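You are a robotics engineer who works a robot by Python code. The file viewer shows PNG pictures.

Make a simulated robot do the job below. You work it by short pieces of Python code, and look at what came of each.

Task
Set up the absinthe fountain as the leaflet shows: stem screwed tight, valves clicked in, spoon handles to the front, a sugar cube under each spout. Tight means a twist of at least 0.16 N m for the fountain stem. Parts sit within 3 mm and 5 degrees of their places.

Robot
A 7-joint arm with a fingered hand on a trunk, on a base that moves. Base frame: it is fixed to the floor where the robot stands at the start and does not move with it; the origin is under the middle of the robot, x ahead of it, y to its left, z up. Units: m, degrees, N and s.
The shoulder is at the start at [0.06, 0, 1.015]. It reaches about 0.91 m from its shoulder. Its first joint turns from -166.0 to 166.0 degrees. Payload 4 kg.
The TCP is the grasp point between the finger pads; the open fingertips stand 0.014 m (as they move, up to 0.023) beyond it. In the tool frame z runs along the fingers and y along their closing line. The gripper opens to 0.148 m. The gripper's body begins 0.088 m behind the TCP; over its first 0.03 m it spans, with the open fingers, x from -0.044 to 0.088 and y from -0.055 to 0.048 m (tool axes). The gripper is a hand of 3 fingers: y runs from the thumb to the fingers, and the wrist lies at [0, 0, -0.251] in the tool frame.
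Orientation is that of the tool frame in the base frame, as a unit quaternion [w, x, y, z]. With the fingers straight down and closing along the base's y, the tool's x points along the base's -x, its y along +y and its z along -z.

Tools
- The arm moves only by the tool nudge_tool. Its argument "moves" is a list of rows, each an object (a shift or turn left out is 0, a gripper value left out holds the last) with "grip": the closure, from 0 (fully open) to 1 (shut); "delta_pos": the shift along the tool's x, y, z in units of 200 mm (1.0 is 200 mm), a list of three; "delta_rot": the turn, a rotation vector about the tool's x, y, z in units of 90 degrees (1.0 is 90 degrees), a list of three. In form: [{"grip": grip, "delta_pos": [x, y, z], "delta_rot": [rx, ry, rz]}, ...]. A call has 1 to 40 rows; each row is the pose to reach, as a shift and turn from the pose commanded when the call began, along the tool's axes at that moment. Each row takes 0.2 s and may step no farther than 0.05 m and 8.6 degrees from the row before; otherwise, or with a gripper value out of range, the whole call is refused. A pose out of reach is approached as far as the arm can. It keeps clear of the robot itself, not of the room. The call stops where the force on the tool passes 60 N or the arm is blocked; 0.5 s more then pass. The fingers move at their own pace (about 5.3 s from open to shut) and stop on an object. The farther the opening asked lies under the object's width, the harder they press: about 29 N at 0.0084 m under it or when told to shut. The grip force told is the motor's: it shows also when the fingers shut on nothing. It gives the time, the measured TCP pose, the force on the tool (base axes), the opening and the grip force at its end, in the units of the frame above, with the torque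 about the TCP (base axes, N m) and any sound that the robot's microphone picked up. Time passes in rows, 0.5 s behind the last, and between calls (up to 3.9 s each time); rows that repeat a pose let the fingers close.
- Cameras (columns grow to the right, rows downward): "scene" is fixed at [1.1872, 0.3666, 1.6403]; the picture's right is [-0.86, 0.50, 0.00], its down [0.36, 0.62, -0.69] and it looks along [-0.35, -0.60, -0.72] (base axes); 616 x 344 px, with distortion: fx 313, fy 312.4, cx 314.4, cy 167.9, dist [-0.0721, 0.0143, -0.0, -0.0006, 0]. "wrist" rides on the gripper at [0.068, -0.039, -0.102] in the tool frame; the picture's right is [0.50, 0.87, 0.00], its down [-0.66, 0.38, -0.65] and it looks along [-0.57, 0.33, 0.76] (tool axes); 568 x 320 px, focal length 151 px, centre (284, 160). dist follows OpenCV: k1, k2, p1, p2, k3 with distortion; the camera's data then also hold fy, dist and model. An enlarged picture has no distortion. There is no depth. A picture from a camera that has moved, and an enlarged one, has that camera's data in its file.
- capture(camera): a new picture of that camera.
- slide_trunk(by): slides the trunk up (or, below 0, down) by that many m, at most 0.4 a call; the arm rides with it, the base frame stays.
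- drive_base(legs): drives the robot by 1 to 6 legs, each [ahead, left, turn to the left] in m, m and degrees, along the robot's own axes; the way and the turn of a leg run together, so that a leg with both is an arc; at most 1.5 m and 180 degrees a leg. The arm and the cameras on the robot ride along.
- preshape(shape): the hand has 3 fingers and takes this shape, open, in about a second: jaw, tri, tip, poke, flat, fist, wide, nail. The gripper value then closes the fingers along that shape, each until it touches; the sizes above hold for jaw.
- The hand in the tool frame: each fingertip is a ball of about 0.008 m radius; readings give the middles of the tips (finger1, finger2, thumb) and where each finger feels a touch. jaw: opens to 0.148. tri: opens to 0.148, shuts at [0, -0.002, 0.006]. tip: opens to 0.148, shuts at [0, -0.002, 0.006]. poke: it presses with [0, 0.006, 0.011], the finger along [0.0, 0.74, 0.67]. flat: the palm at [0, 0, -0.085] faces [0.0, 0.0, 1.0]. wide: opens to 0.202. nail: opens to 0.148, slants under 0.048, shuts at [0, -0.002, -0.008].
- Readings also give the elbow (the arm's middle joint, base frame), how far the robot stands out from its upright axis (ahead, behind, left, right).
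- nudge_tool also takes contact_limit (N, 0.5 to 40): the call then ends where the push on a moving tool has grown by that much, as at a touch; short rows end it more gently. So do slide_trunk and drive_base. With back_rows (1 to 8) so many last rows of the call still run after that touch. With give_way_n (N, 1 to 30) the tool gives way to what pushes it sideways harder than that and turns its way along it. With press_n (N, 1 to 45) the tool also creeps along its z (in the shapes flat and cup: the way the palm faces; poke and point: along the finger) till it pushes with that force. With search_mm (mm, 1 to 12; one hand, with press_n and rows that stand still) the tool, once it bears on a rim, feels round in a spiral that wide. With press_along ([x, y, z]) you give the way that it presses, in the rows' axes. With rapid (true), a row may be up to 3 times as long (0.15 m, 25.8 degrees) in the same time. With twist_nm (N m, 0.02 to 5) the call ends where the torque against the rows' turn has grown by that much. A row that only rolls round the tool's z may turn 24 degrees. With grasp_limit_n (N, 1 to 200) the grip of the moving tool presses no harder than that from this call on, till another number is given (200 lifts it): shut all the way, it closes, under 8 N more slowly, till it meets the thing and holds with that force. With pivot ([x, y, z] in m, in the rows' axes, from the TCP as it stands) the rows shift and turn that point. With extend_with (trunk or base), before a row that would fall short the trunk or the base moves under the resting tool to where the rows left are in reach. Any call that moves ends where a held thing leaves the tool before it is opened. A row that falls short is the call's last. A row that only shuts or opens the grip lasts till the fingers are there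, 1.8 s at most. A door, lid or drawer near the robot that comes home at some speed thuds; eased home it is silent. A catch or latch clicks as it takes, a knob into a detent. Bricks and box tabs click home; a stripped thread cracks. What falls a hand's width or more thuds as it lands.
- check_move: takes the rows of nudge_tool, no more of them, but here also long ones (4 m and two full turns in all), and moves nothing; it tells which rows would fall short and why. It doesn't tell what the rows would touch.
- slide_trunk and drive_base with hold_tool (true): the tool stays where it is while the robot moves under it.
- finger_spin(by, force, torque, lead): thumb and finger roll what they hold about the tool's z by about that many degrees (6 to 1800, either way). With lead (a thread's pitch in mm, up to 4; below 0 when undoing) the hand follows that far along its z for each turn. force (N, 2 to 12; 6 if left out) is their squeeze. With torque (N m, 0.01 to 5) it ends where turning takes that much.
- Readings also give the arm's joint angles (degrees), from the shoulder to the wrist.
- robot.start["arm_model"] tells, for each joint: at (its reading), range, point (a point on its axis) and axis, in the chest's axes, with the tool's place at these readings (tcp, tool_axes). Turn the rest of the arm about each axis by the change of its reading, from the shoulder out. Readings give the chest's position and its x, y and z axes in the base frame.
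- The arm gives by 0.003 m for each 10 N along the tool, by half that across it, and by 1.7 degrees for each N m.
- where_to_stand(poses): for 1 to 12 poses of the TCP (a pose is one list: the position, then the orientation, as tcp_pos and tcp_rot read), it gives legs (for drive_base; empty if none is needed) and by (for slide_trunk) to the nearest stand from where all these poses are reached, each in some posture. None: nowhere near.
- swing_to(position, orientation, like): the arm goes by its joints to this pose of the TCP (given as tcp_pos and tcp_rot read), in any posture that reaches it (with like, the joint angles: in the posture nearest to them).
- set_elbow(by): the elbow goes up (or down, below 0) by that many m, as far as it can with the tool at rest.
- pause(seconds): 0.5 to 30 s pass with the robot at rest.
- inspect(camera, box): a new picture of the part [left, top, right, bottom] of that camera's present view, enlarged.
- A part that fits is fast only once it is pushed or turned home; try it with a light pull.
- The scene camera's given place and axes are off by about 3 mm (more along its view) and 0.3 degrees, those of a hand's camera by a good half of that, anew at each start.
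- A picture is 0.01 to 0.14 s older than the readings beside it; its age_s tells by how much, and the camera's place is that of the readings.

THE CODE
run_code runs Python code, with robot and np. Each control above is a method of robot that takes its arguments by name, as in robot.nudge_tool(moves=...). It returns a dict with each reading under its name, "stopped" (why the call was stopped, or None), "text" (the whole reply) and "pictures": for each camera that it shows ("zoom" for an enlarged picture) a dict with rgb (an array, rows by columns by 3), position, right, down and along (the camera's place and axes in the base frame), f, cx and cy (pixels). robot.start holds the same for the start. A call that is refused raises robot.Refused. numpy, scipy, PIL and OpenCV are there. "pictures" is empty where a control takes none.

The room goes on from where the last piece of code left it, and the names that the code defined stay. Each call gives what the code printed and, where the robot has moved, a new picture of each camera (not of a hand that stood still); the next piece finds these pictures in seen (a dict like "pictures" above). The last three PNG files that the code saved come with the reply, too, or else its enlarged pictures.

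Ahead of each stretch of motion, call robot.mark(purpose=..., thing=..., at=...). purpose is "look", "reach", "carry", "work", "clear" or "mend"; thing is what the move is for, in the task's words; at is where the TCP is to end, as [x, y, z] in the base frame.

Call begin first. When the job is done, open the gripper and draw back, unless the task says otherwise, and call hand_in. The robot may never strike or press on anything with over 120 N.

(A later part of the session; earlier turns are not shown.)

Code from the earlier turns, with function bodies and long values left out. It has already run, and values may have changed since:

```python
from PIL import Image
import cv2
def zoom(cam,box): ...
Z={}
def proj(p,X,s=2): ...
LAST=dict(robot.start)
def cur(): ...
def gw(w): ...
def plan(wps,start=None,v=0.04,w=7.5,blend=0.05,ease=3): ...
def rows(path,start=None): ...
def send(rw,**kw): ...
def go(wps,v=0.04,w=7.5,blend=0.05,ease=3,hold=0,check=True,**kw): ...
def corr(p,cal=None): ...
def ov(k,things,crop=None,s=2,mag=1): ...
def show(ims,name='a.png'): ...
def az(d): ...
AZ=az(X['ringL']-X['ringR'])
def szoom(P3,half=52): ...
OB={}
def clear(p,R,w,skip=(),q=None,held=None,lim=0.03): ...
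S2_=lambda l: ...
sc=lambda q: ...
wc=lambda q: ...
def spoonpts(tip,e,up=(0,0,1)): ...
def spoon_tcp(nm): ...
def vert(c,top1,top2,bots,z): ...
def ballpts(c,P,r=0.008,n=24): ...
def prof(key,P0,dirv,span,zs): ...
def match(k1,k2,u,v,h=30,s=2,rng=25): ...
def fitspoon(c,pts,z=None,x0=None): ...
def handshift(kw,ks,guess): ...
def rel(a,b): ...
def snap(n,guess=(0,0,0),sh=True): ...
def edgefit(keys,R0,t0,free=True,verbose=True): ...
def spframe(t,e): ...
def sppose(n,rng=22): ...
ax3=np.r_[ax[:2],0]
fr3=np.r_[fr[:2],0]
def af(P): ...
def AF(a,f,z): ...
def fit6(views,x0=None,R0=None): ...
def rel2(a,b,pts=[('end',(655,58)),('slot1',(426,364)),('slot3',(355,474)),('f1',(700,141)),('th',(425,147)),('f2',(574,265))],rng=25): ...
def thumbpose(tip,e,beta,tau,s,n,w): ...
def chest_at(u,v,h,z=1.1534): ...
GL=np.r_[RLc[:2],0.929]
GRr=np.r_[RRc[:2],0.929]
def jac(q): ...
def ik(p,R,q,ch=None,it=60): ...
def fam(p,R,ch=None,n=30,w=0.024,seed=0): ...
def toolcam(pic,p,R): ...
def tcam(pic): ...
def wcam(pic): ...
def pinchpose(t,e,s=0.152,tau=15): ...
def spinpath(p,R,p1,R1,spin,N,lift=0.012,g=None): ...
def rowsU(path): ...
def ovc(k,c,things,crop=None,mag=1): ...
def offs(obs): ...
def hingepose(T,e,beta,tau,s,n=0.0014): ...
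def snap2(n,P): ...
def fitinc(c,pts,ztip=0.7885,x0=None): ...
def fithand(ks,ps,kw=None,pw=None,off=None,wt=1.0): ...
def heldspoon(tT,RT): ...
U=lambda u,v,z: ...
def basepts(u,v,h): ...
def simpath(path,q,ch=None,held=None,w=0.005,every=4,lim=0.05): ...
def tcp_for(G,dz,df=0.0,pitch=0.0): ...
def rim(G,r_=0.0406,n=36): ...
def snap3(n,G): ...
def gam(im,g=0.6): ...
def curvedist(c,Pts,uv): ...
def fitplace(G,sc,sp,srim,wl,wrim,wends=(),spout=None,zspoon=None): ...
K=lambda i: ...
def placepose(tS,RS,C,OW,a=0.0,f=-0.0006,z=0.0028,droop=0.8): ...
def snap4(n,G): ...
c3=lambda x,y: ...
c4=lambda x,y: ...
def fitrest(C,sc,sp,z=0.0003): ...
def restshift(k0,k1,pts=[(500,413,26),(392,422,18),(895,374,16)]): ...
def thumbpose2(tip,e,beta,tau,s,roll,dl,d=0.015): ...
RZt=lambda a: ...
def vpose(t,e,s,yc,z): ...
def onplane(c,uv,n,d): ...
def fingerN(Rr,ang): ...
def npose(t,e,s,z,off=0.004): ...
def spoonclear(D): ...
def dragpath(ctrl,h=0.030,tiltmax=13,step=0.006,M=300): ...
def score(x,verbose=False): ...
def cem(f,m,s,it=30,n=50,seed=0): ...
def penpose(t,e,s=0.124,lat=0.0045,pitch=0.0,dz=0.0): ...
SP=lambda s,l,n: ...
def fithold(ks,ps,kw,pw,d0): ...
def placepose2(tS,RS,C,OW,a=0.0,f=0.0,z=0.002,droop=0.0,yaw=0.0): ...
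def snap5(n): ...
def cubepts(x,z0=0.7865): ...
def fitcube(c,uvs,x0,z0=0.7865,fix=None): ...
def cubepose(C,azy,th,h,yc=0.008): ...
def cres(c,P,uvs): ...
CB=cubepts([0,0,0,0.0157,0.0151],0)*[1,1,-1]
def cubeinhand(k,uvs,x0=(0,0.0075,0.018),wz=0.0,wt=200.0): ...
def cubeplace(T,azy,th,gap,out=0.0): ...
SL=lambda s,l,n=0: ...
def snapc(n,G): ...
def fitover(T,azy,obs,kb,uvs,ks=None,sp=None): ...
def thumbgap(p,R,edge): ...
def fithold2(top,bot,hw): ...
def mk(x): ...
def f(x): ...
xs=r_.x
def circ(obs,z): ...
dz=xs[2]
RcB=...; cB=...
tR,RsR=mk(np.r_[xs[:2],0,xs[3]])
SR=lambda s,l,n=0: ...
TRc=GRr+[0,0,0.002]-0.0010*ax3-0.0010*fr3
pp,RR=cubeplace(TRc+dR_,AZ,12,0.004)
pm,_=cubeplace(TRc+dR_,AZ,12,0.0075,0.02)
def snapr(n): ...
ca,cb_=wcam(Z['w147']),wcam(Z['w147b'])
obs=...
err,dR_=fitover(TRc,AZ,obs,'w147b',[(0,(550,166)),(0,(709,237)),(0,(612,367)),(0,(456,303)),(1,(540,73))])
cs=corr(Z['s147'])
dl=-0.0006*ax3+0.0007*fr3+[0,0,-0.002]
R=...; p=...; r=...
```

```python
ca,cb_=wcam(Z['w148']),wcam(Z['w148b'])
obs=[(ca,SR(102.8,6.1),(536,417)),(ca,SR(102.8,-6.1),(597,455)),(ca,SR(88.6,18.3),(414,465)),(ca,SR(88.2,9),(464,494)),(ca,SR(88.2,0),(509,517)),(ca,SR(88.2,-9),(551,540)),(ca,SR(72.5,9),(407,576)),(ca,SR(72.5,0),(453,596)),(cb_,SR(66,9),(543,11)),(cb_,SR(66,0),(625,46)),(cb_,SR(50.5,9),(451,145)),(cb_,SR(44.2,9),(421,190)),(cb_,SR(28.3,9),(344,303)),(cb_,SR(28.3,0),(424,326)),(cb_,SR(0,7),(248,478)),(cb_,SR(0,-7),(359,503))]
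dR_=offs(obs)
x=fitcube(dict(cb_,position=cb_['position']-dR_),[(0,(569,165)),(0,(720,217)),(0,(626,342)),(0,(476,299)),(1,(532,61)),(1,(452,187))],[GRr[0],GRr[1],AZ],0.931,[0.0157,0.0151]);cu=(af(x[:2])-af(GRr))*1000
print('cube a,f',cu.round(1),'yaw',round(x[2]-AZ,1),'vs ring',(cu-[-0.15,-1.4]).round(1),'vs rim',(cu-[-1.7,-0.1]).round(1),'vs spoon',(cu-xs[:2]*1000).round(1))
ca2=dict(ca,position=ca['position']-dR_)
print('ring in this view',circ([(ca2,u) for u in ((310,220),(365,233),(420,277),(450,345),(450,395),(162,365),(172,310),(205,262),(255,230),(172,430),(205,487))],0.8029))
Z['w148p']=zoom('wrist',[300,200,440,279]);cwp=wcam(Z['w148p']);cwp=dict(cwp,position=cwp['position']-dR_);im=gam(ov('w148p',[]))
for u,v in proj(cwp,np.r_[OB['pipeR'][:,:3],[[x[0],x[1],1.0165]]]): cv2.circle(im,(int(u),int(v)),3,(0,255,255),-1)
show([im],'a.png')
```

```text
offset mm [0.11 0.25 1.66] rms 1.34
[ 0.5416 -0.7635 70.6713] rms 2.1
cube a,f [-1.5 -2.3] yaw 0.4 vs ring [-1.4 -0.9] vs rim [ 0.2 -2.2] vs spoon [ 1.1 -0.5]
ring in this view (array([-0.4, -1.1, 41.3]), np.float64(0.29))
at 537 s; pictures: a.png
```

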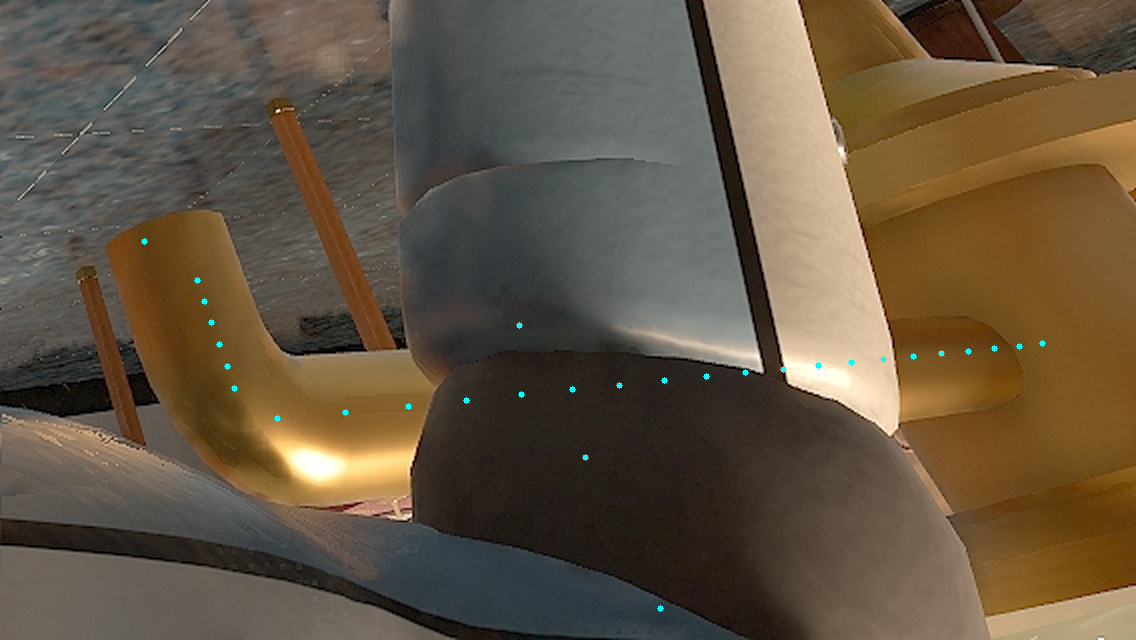

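```python
p,R=cur();q=np.array(LAST['joint angles']);pZ=U(0.06,-0.03,1.06)
robot.mark(purpose='clear',thing='sugar cube',at=[float(x) for x in pZ])
wps=[(p-0.022*ax3+[0,0,0.007]-0.0004*fr3,R,gw(0.035)),(p-0.065*ax3+[0,0,0.022],R,None)]
path=plan(wps,v=0.007,blend=0.01);q=simpath([(a-dR_,b,g) for a,b,g in path],q,w=0.035,lim=0.03)
wps2=[(p-0.13*ax3+[0,0,0.06],R,0.0),(pZ,R,0.0)]
path2=plan(wps2,start=path[-1][:2],v=0.015,blend=0.05);simpath(path2,q,w=0.148,lim=0.06)
r=go(wps,v=0.007,blend=0.01)
if not r['stopped']: r=go(wps2,v=0.015,blend=0.05)
Z['fin_s']=szoom(AF(0,0,1.03),125);Z['fin_w']=zoom('wrist',[200,100,400,212])
show([gam(ov('fin_s',[]))],'a.png');show([gam(ov('fin_w',[]))],'b.png')
```

```text
0 [  86.   55.   42.   77.  -24.   64. -102.] 0.0
4 [  86.   56.   42.   73.  -24.   67. -105.] 0.1
8 [  87.   58.   41.   67.  -24.   71. -108.] 0.1
11 [  87.   59.   41.   64.  -24.   73. -109.] 0.0
{'f1-pipeR': (19.1, 0), 'f1-gR': (20.3, 0), 'f2-pipeR': (21.9, 0), 'f2-gR': (17.8, 0), 'th-gR': (3.8, 0), 'body-pipeR': (8.4, 0)}
0 [  87.   59.   41.   63.  -24.   74. -110.] 0.1
4 [  87.   62.   41.   51.  -25.   83. -115.] 0.0
8 [  93.   57.   42.   56.  -24.   82. -118.] 0.0
12 [ 102.   50.   43.   69.  -22.   79. -120.] 0.0
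16 [ 111.   44.   45.   78.  -20.   77. -124.] 0.0
19 [ 115.   41.   46.   82.  -19.   76. -127.] 0.0
{'f1-gR': (55.8, 0), 'f2-gR': (59.0, 0)}
{'time_s': 539.6, 'tcp_pos': [0.516, -0.8347, 0.9732], 'force': [-1.0, 1.0, -0.6], 'torque': [0.0, -0.02, 0.01], 'grip_width': 0.0351, 'grip_force': 0.1, 'joint angles': [87.2, 57.9, 41.0, 65.2, -24.0, 72.7, -109.3]} STOP: None
  z axis [ 0.0767  0.2004 -0.9767] yaw -20.53 chest z 1.1518
   fingertips: [[0.0217, 0.0131, 0.0061], [-0.0221, 0.0132, 0.0057], [0.0002, -0.0245, 0.0064]]
   joints allow a turn about the tool's z of: [310.0, -70.0]
   stops so far: 1
{'time_s': 543.8, 'tcp_pos': [0.3159, -0.8527, 1.0629], 'force': [0.3, -0.2, 0.0], 'torque': [0.02, 0.02, -0.02], 'grip_width': 0.147, 'grip_force': 0.1, 'joint angles': [114.7, 40.4, 45.1, 82.4, -18.9, 76.5, -126.8]} STOP: None
  z axis [ 0.0728  0.2011 -0.9769] yaw -20.5 chest z 1.152
   fingertips: [[0.0713, 0.041, 0.0044], [-0.0707, 0.0412, 0.006], [0.0005, -0.0824, 0.0061]]
   joints allow a turn about the tool's z of: [330.0, -70.0]
   stops so far: 1
at 544 s; pictures: scene, wrist, a.png, b.png
```

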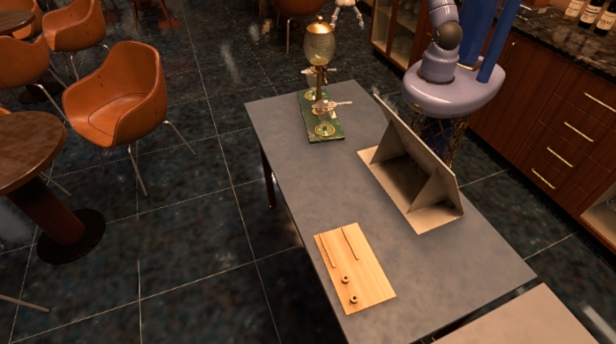

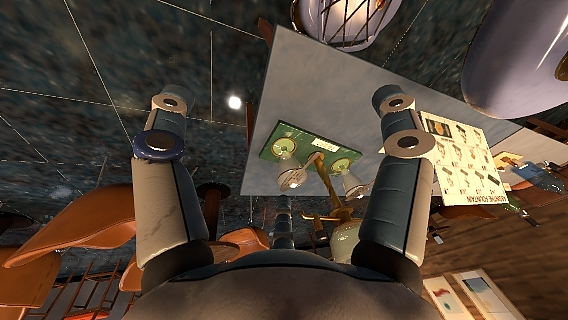

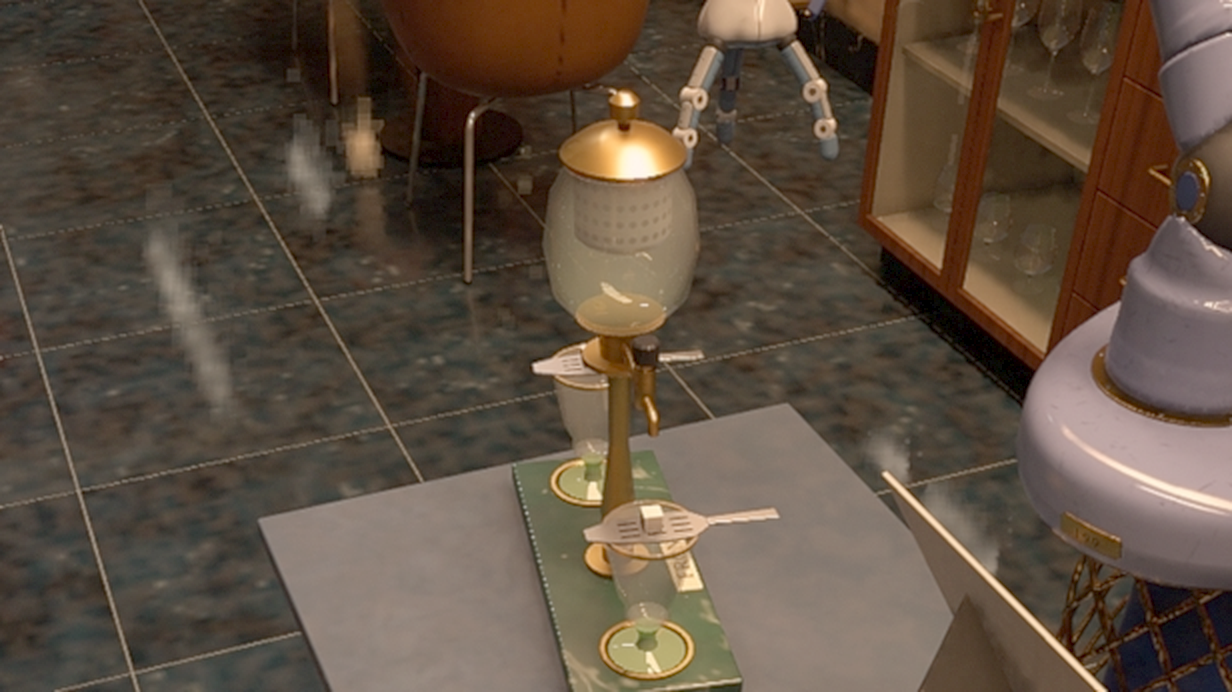

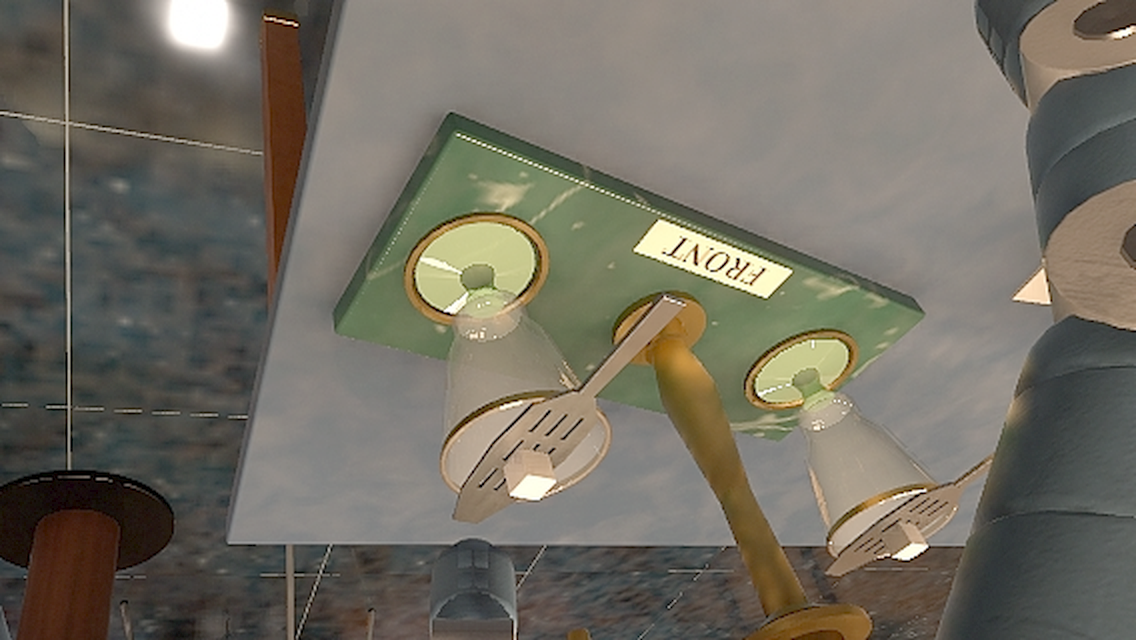

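```python
Z['fL']=szoom(GL+[0,0,0.02],36);Z['fR']=szoom(GRr+[0,0,0.02],40)
df=lambda a,b:np.abs(Z[a]['rgb'].astype(int)-Z[b]['rgb'].astype(int)).clip(0,80).astype(np.uint8)*3
Image.fromarray(np.vstack([np.hstack([gam(Z['fL']['rgb']),df('fL','s142')]),np.hstack([gam(Z['fR']['rgb']),df('fR','s148')])])).save('a.png')
Z['fv']=zoom('wrist',[236,160,416,262]);show([gam(ov('fv',[]))[::-1,::-1]],'b.png')
Z['fl']=szoom(AF(0,0,1.16),52);show([gam(ov('fl',[]))],'c.png')
x=fitcube(corr(Z['fL']),[(0,(590,377)),(0,(657,370)),(0,(602,417)),(0,(670,409)),(1,(602,468)),(1,(668,461))],[GL[0],GL[1],AZ],0.931,[0.0157,0.0151]);print('left cube',((af(x[:2])-af(GL))*1000).round(1),round(x[2]-AZ,1))
```

```text
[ 0.6309 -0.5057 69.6807] rms 1.26
left cube [0.8 0.5] -0.6
at 544 s; pictures: a.png, b.png, c.png
```

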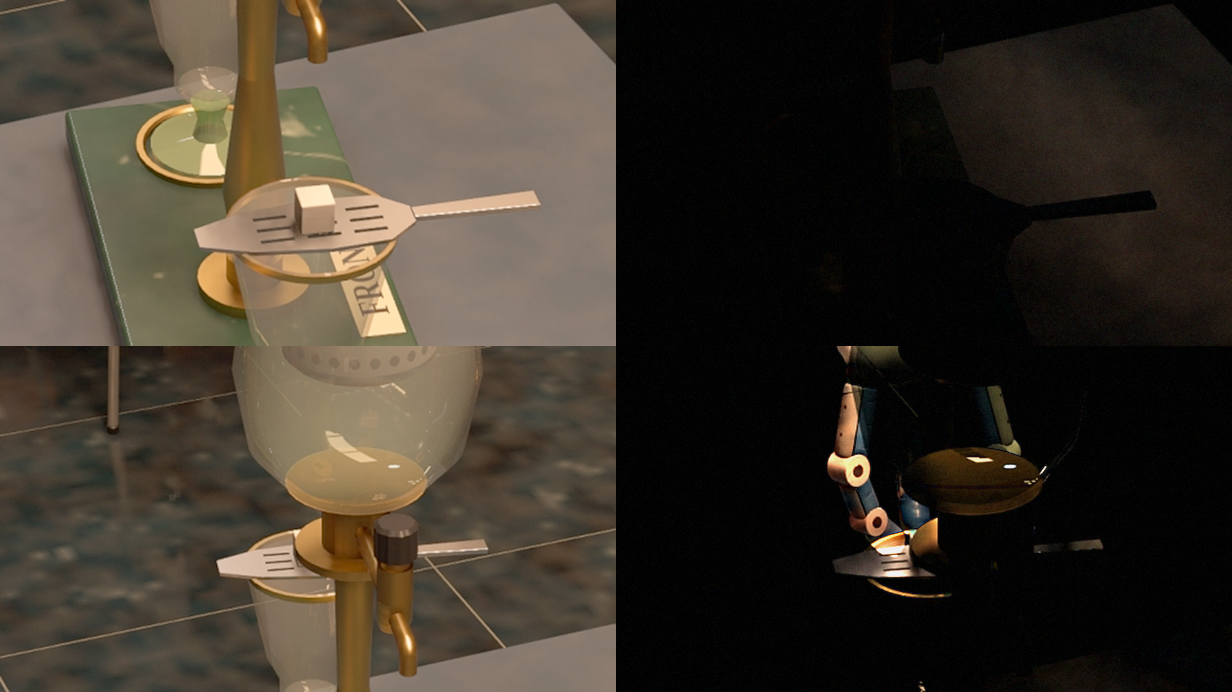

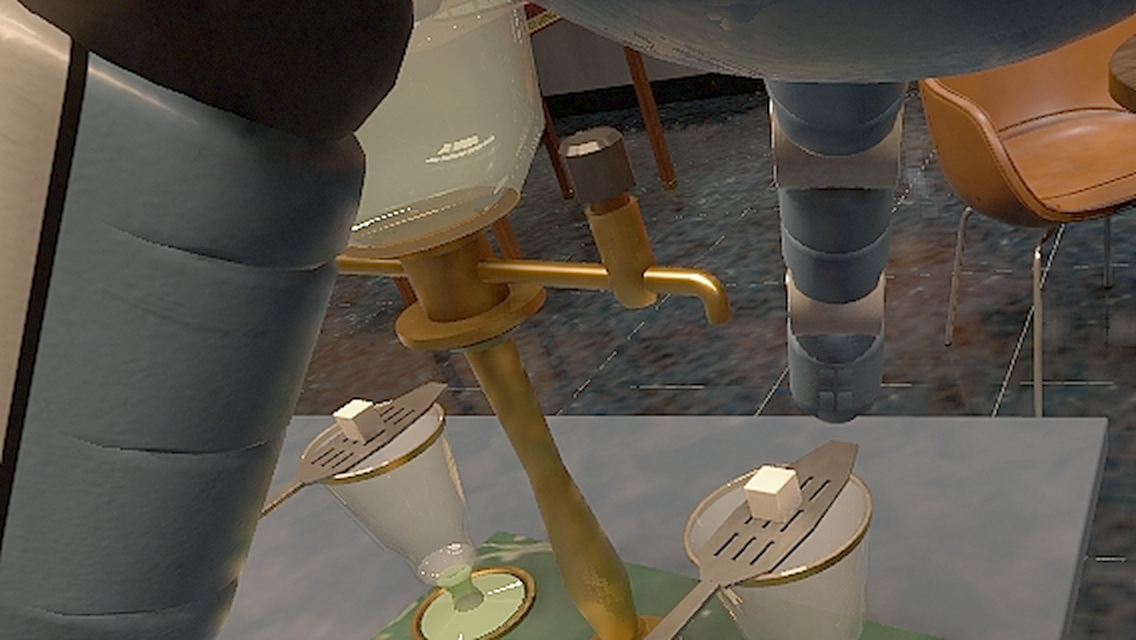

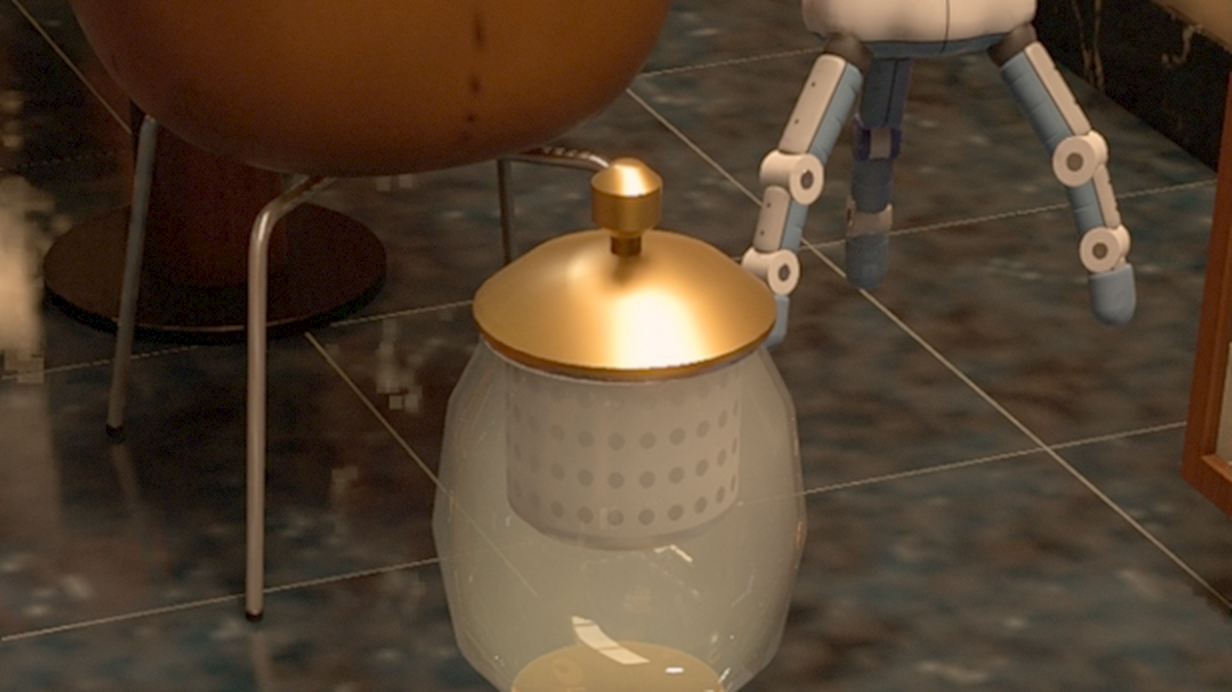

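Request:
hand_in()

```text
Handed in.
```

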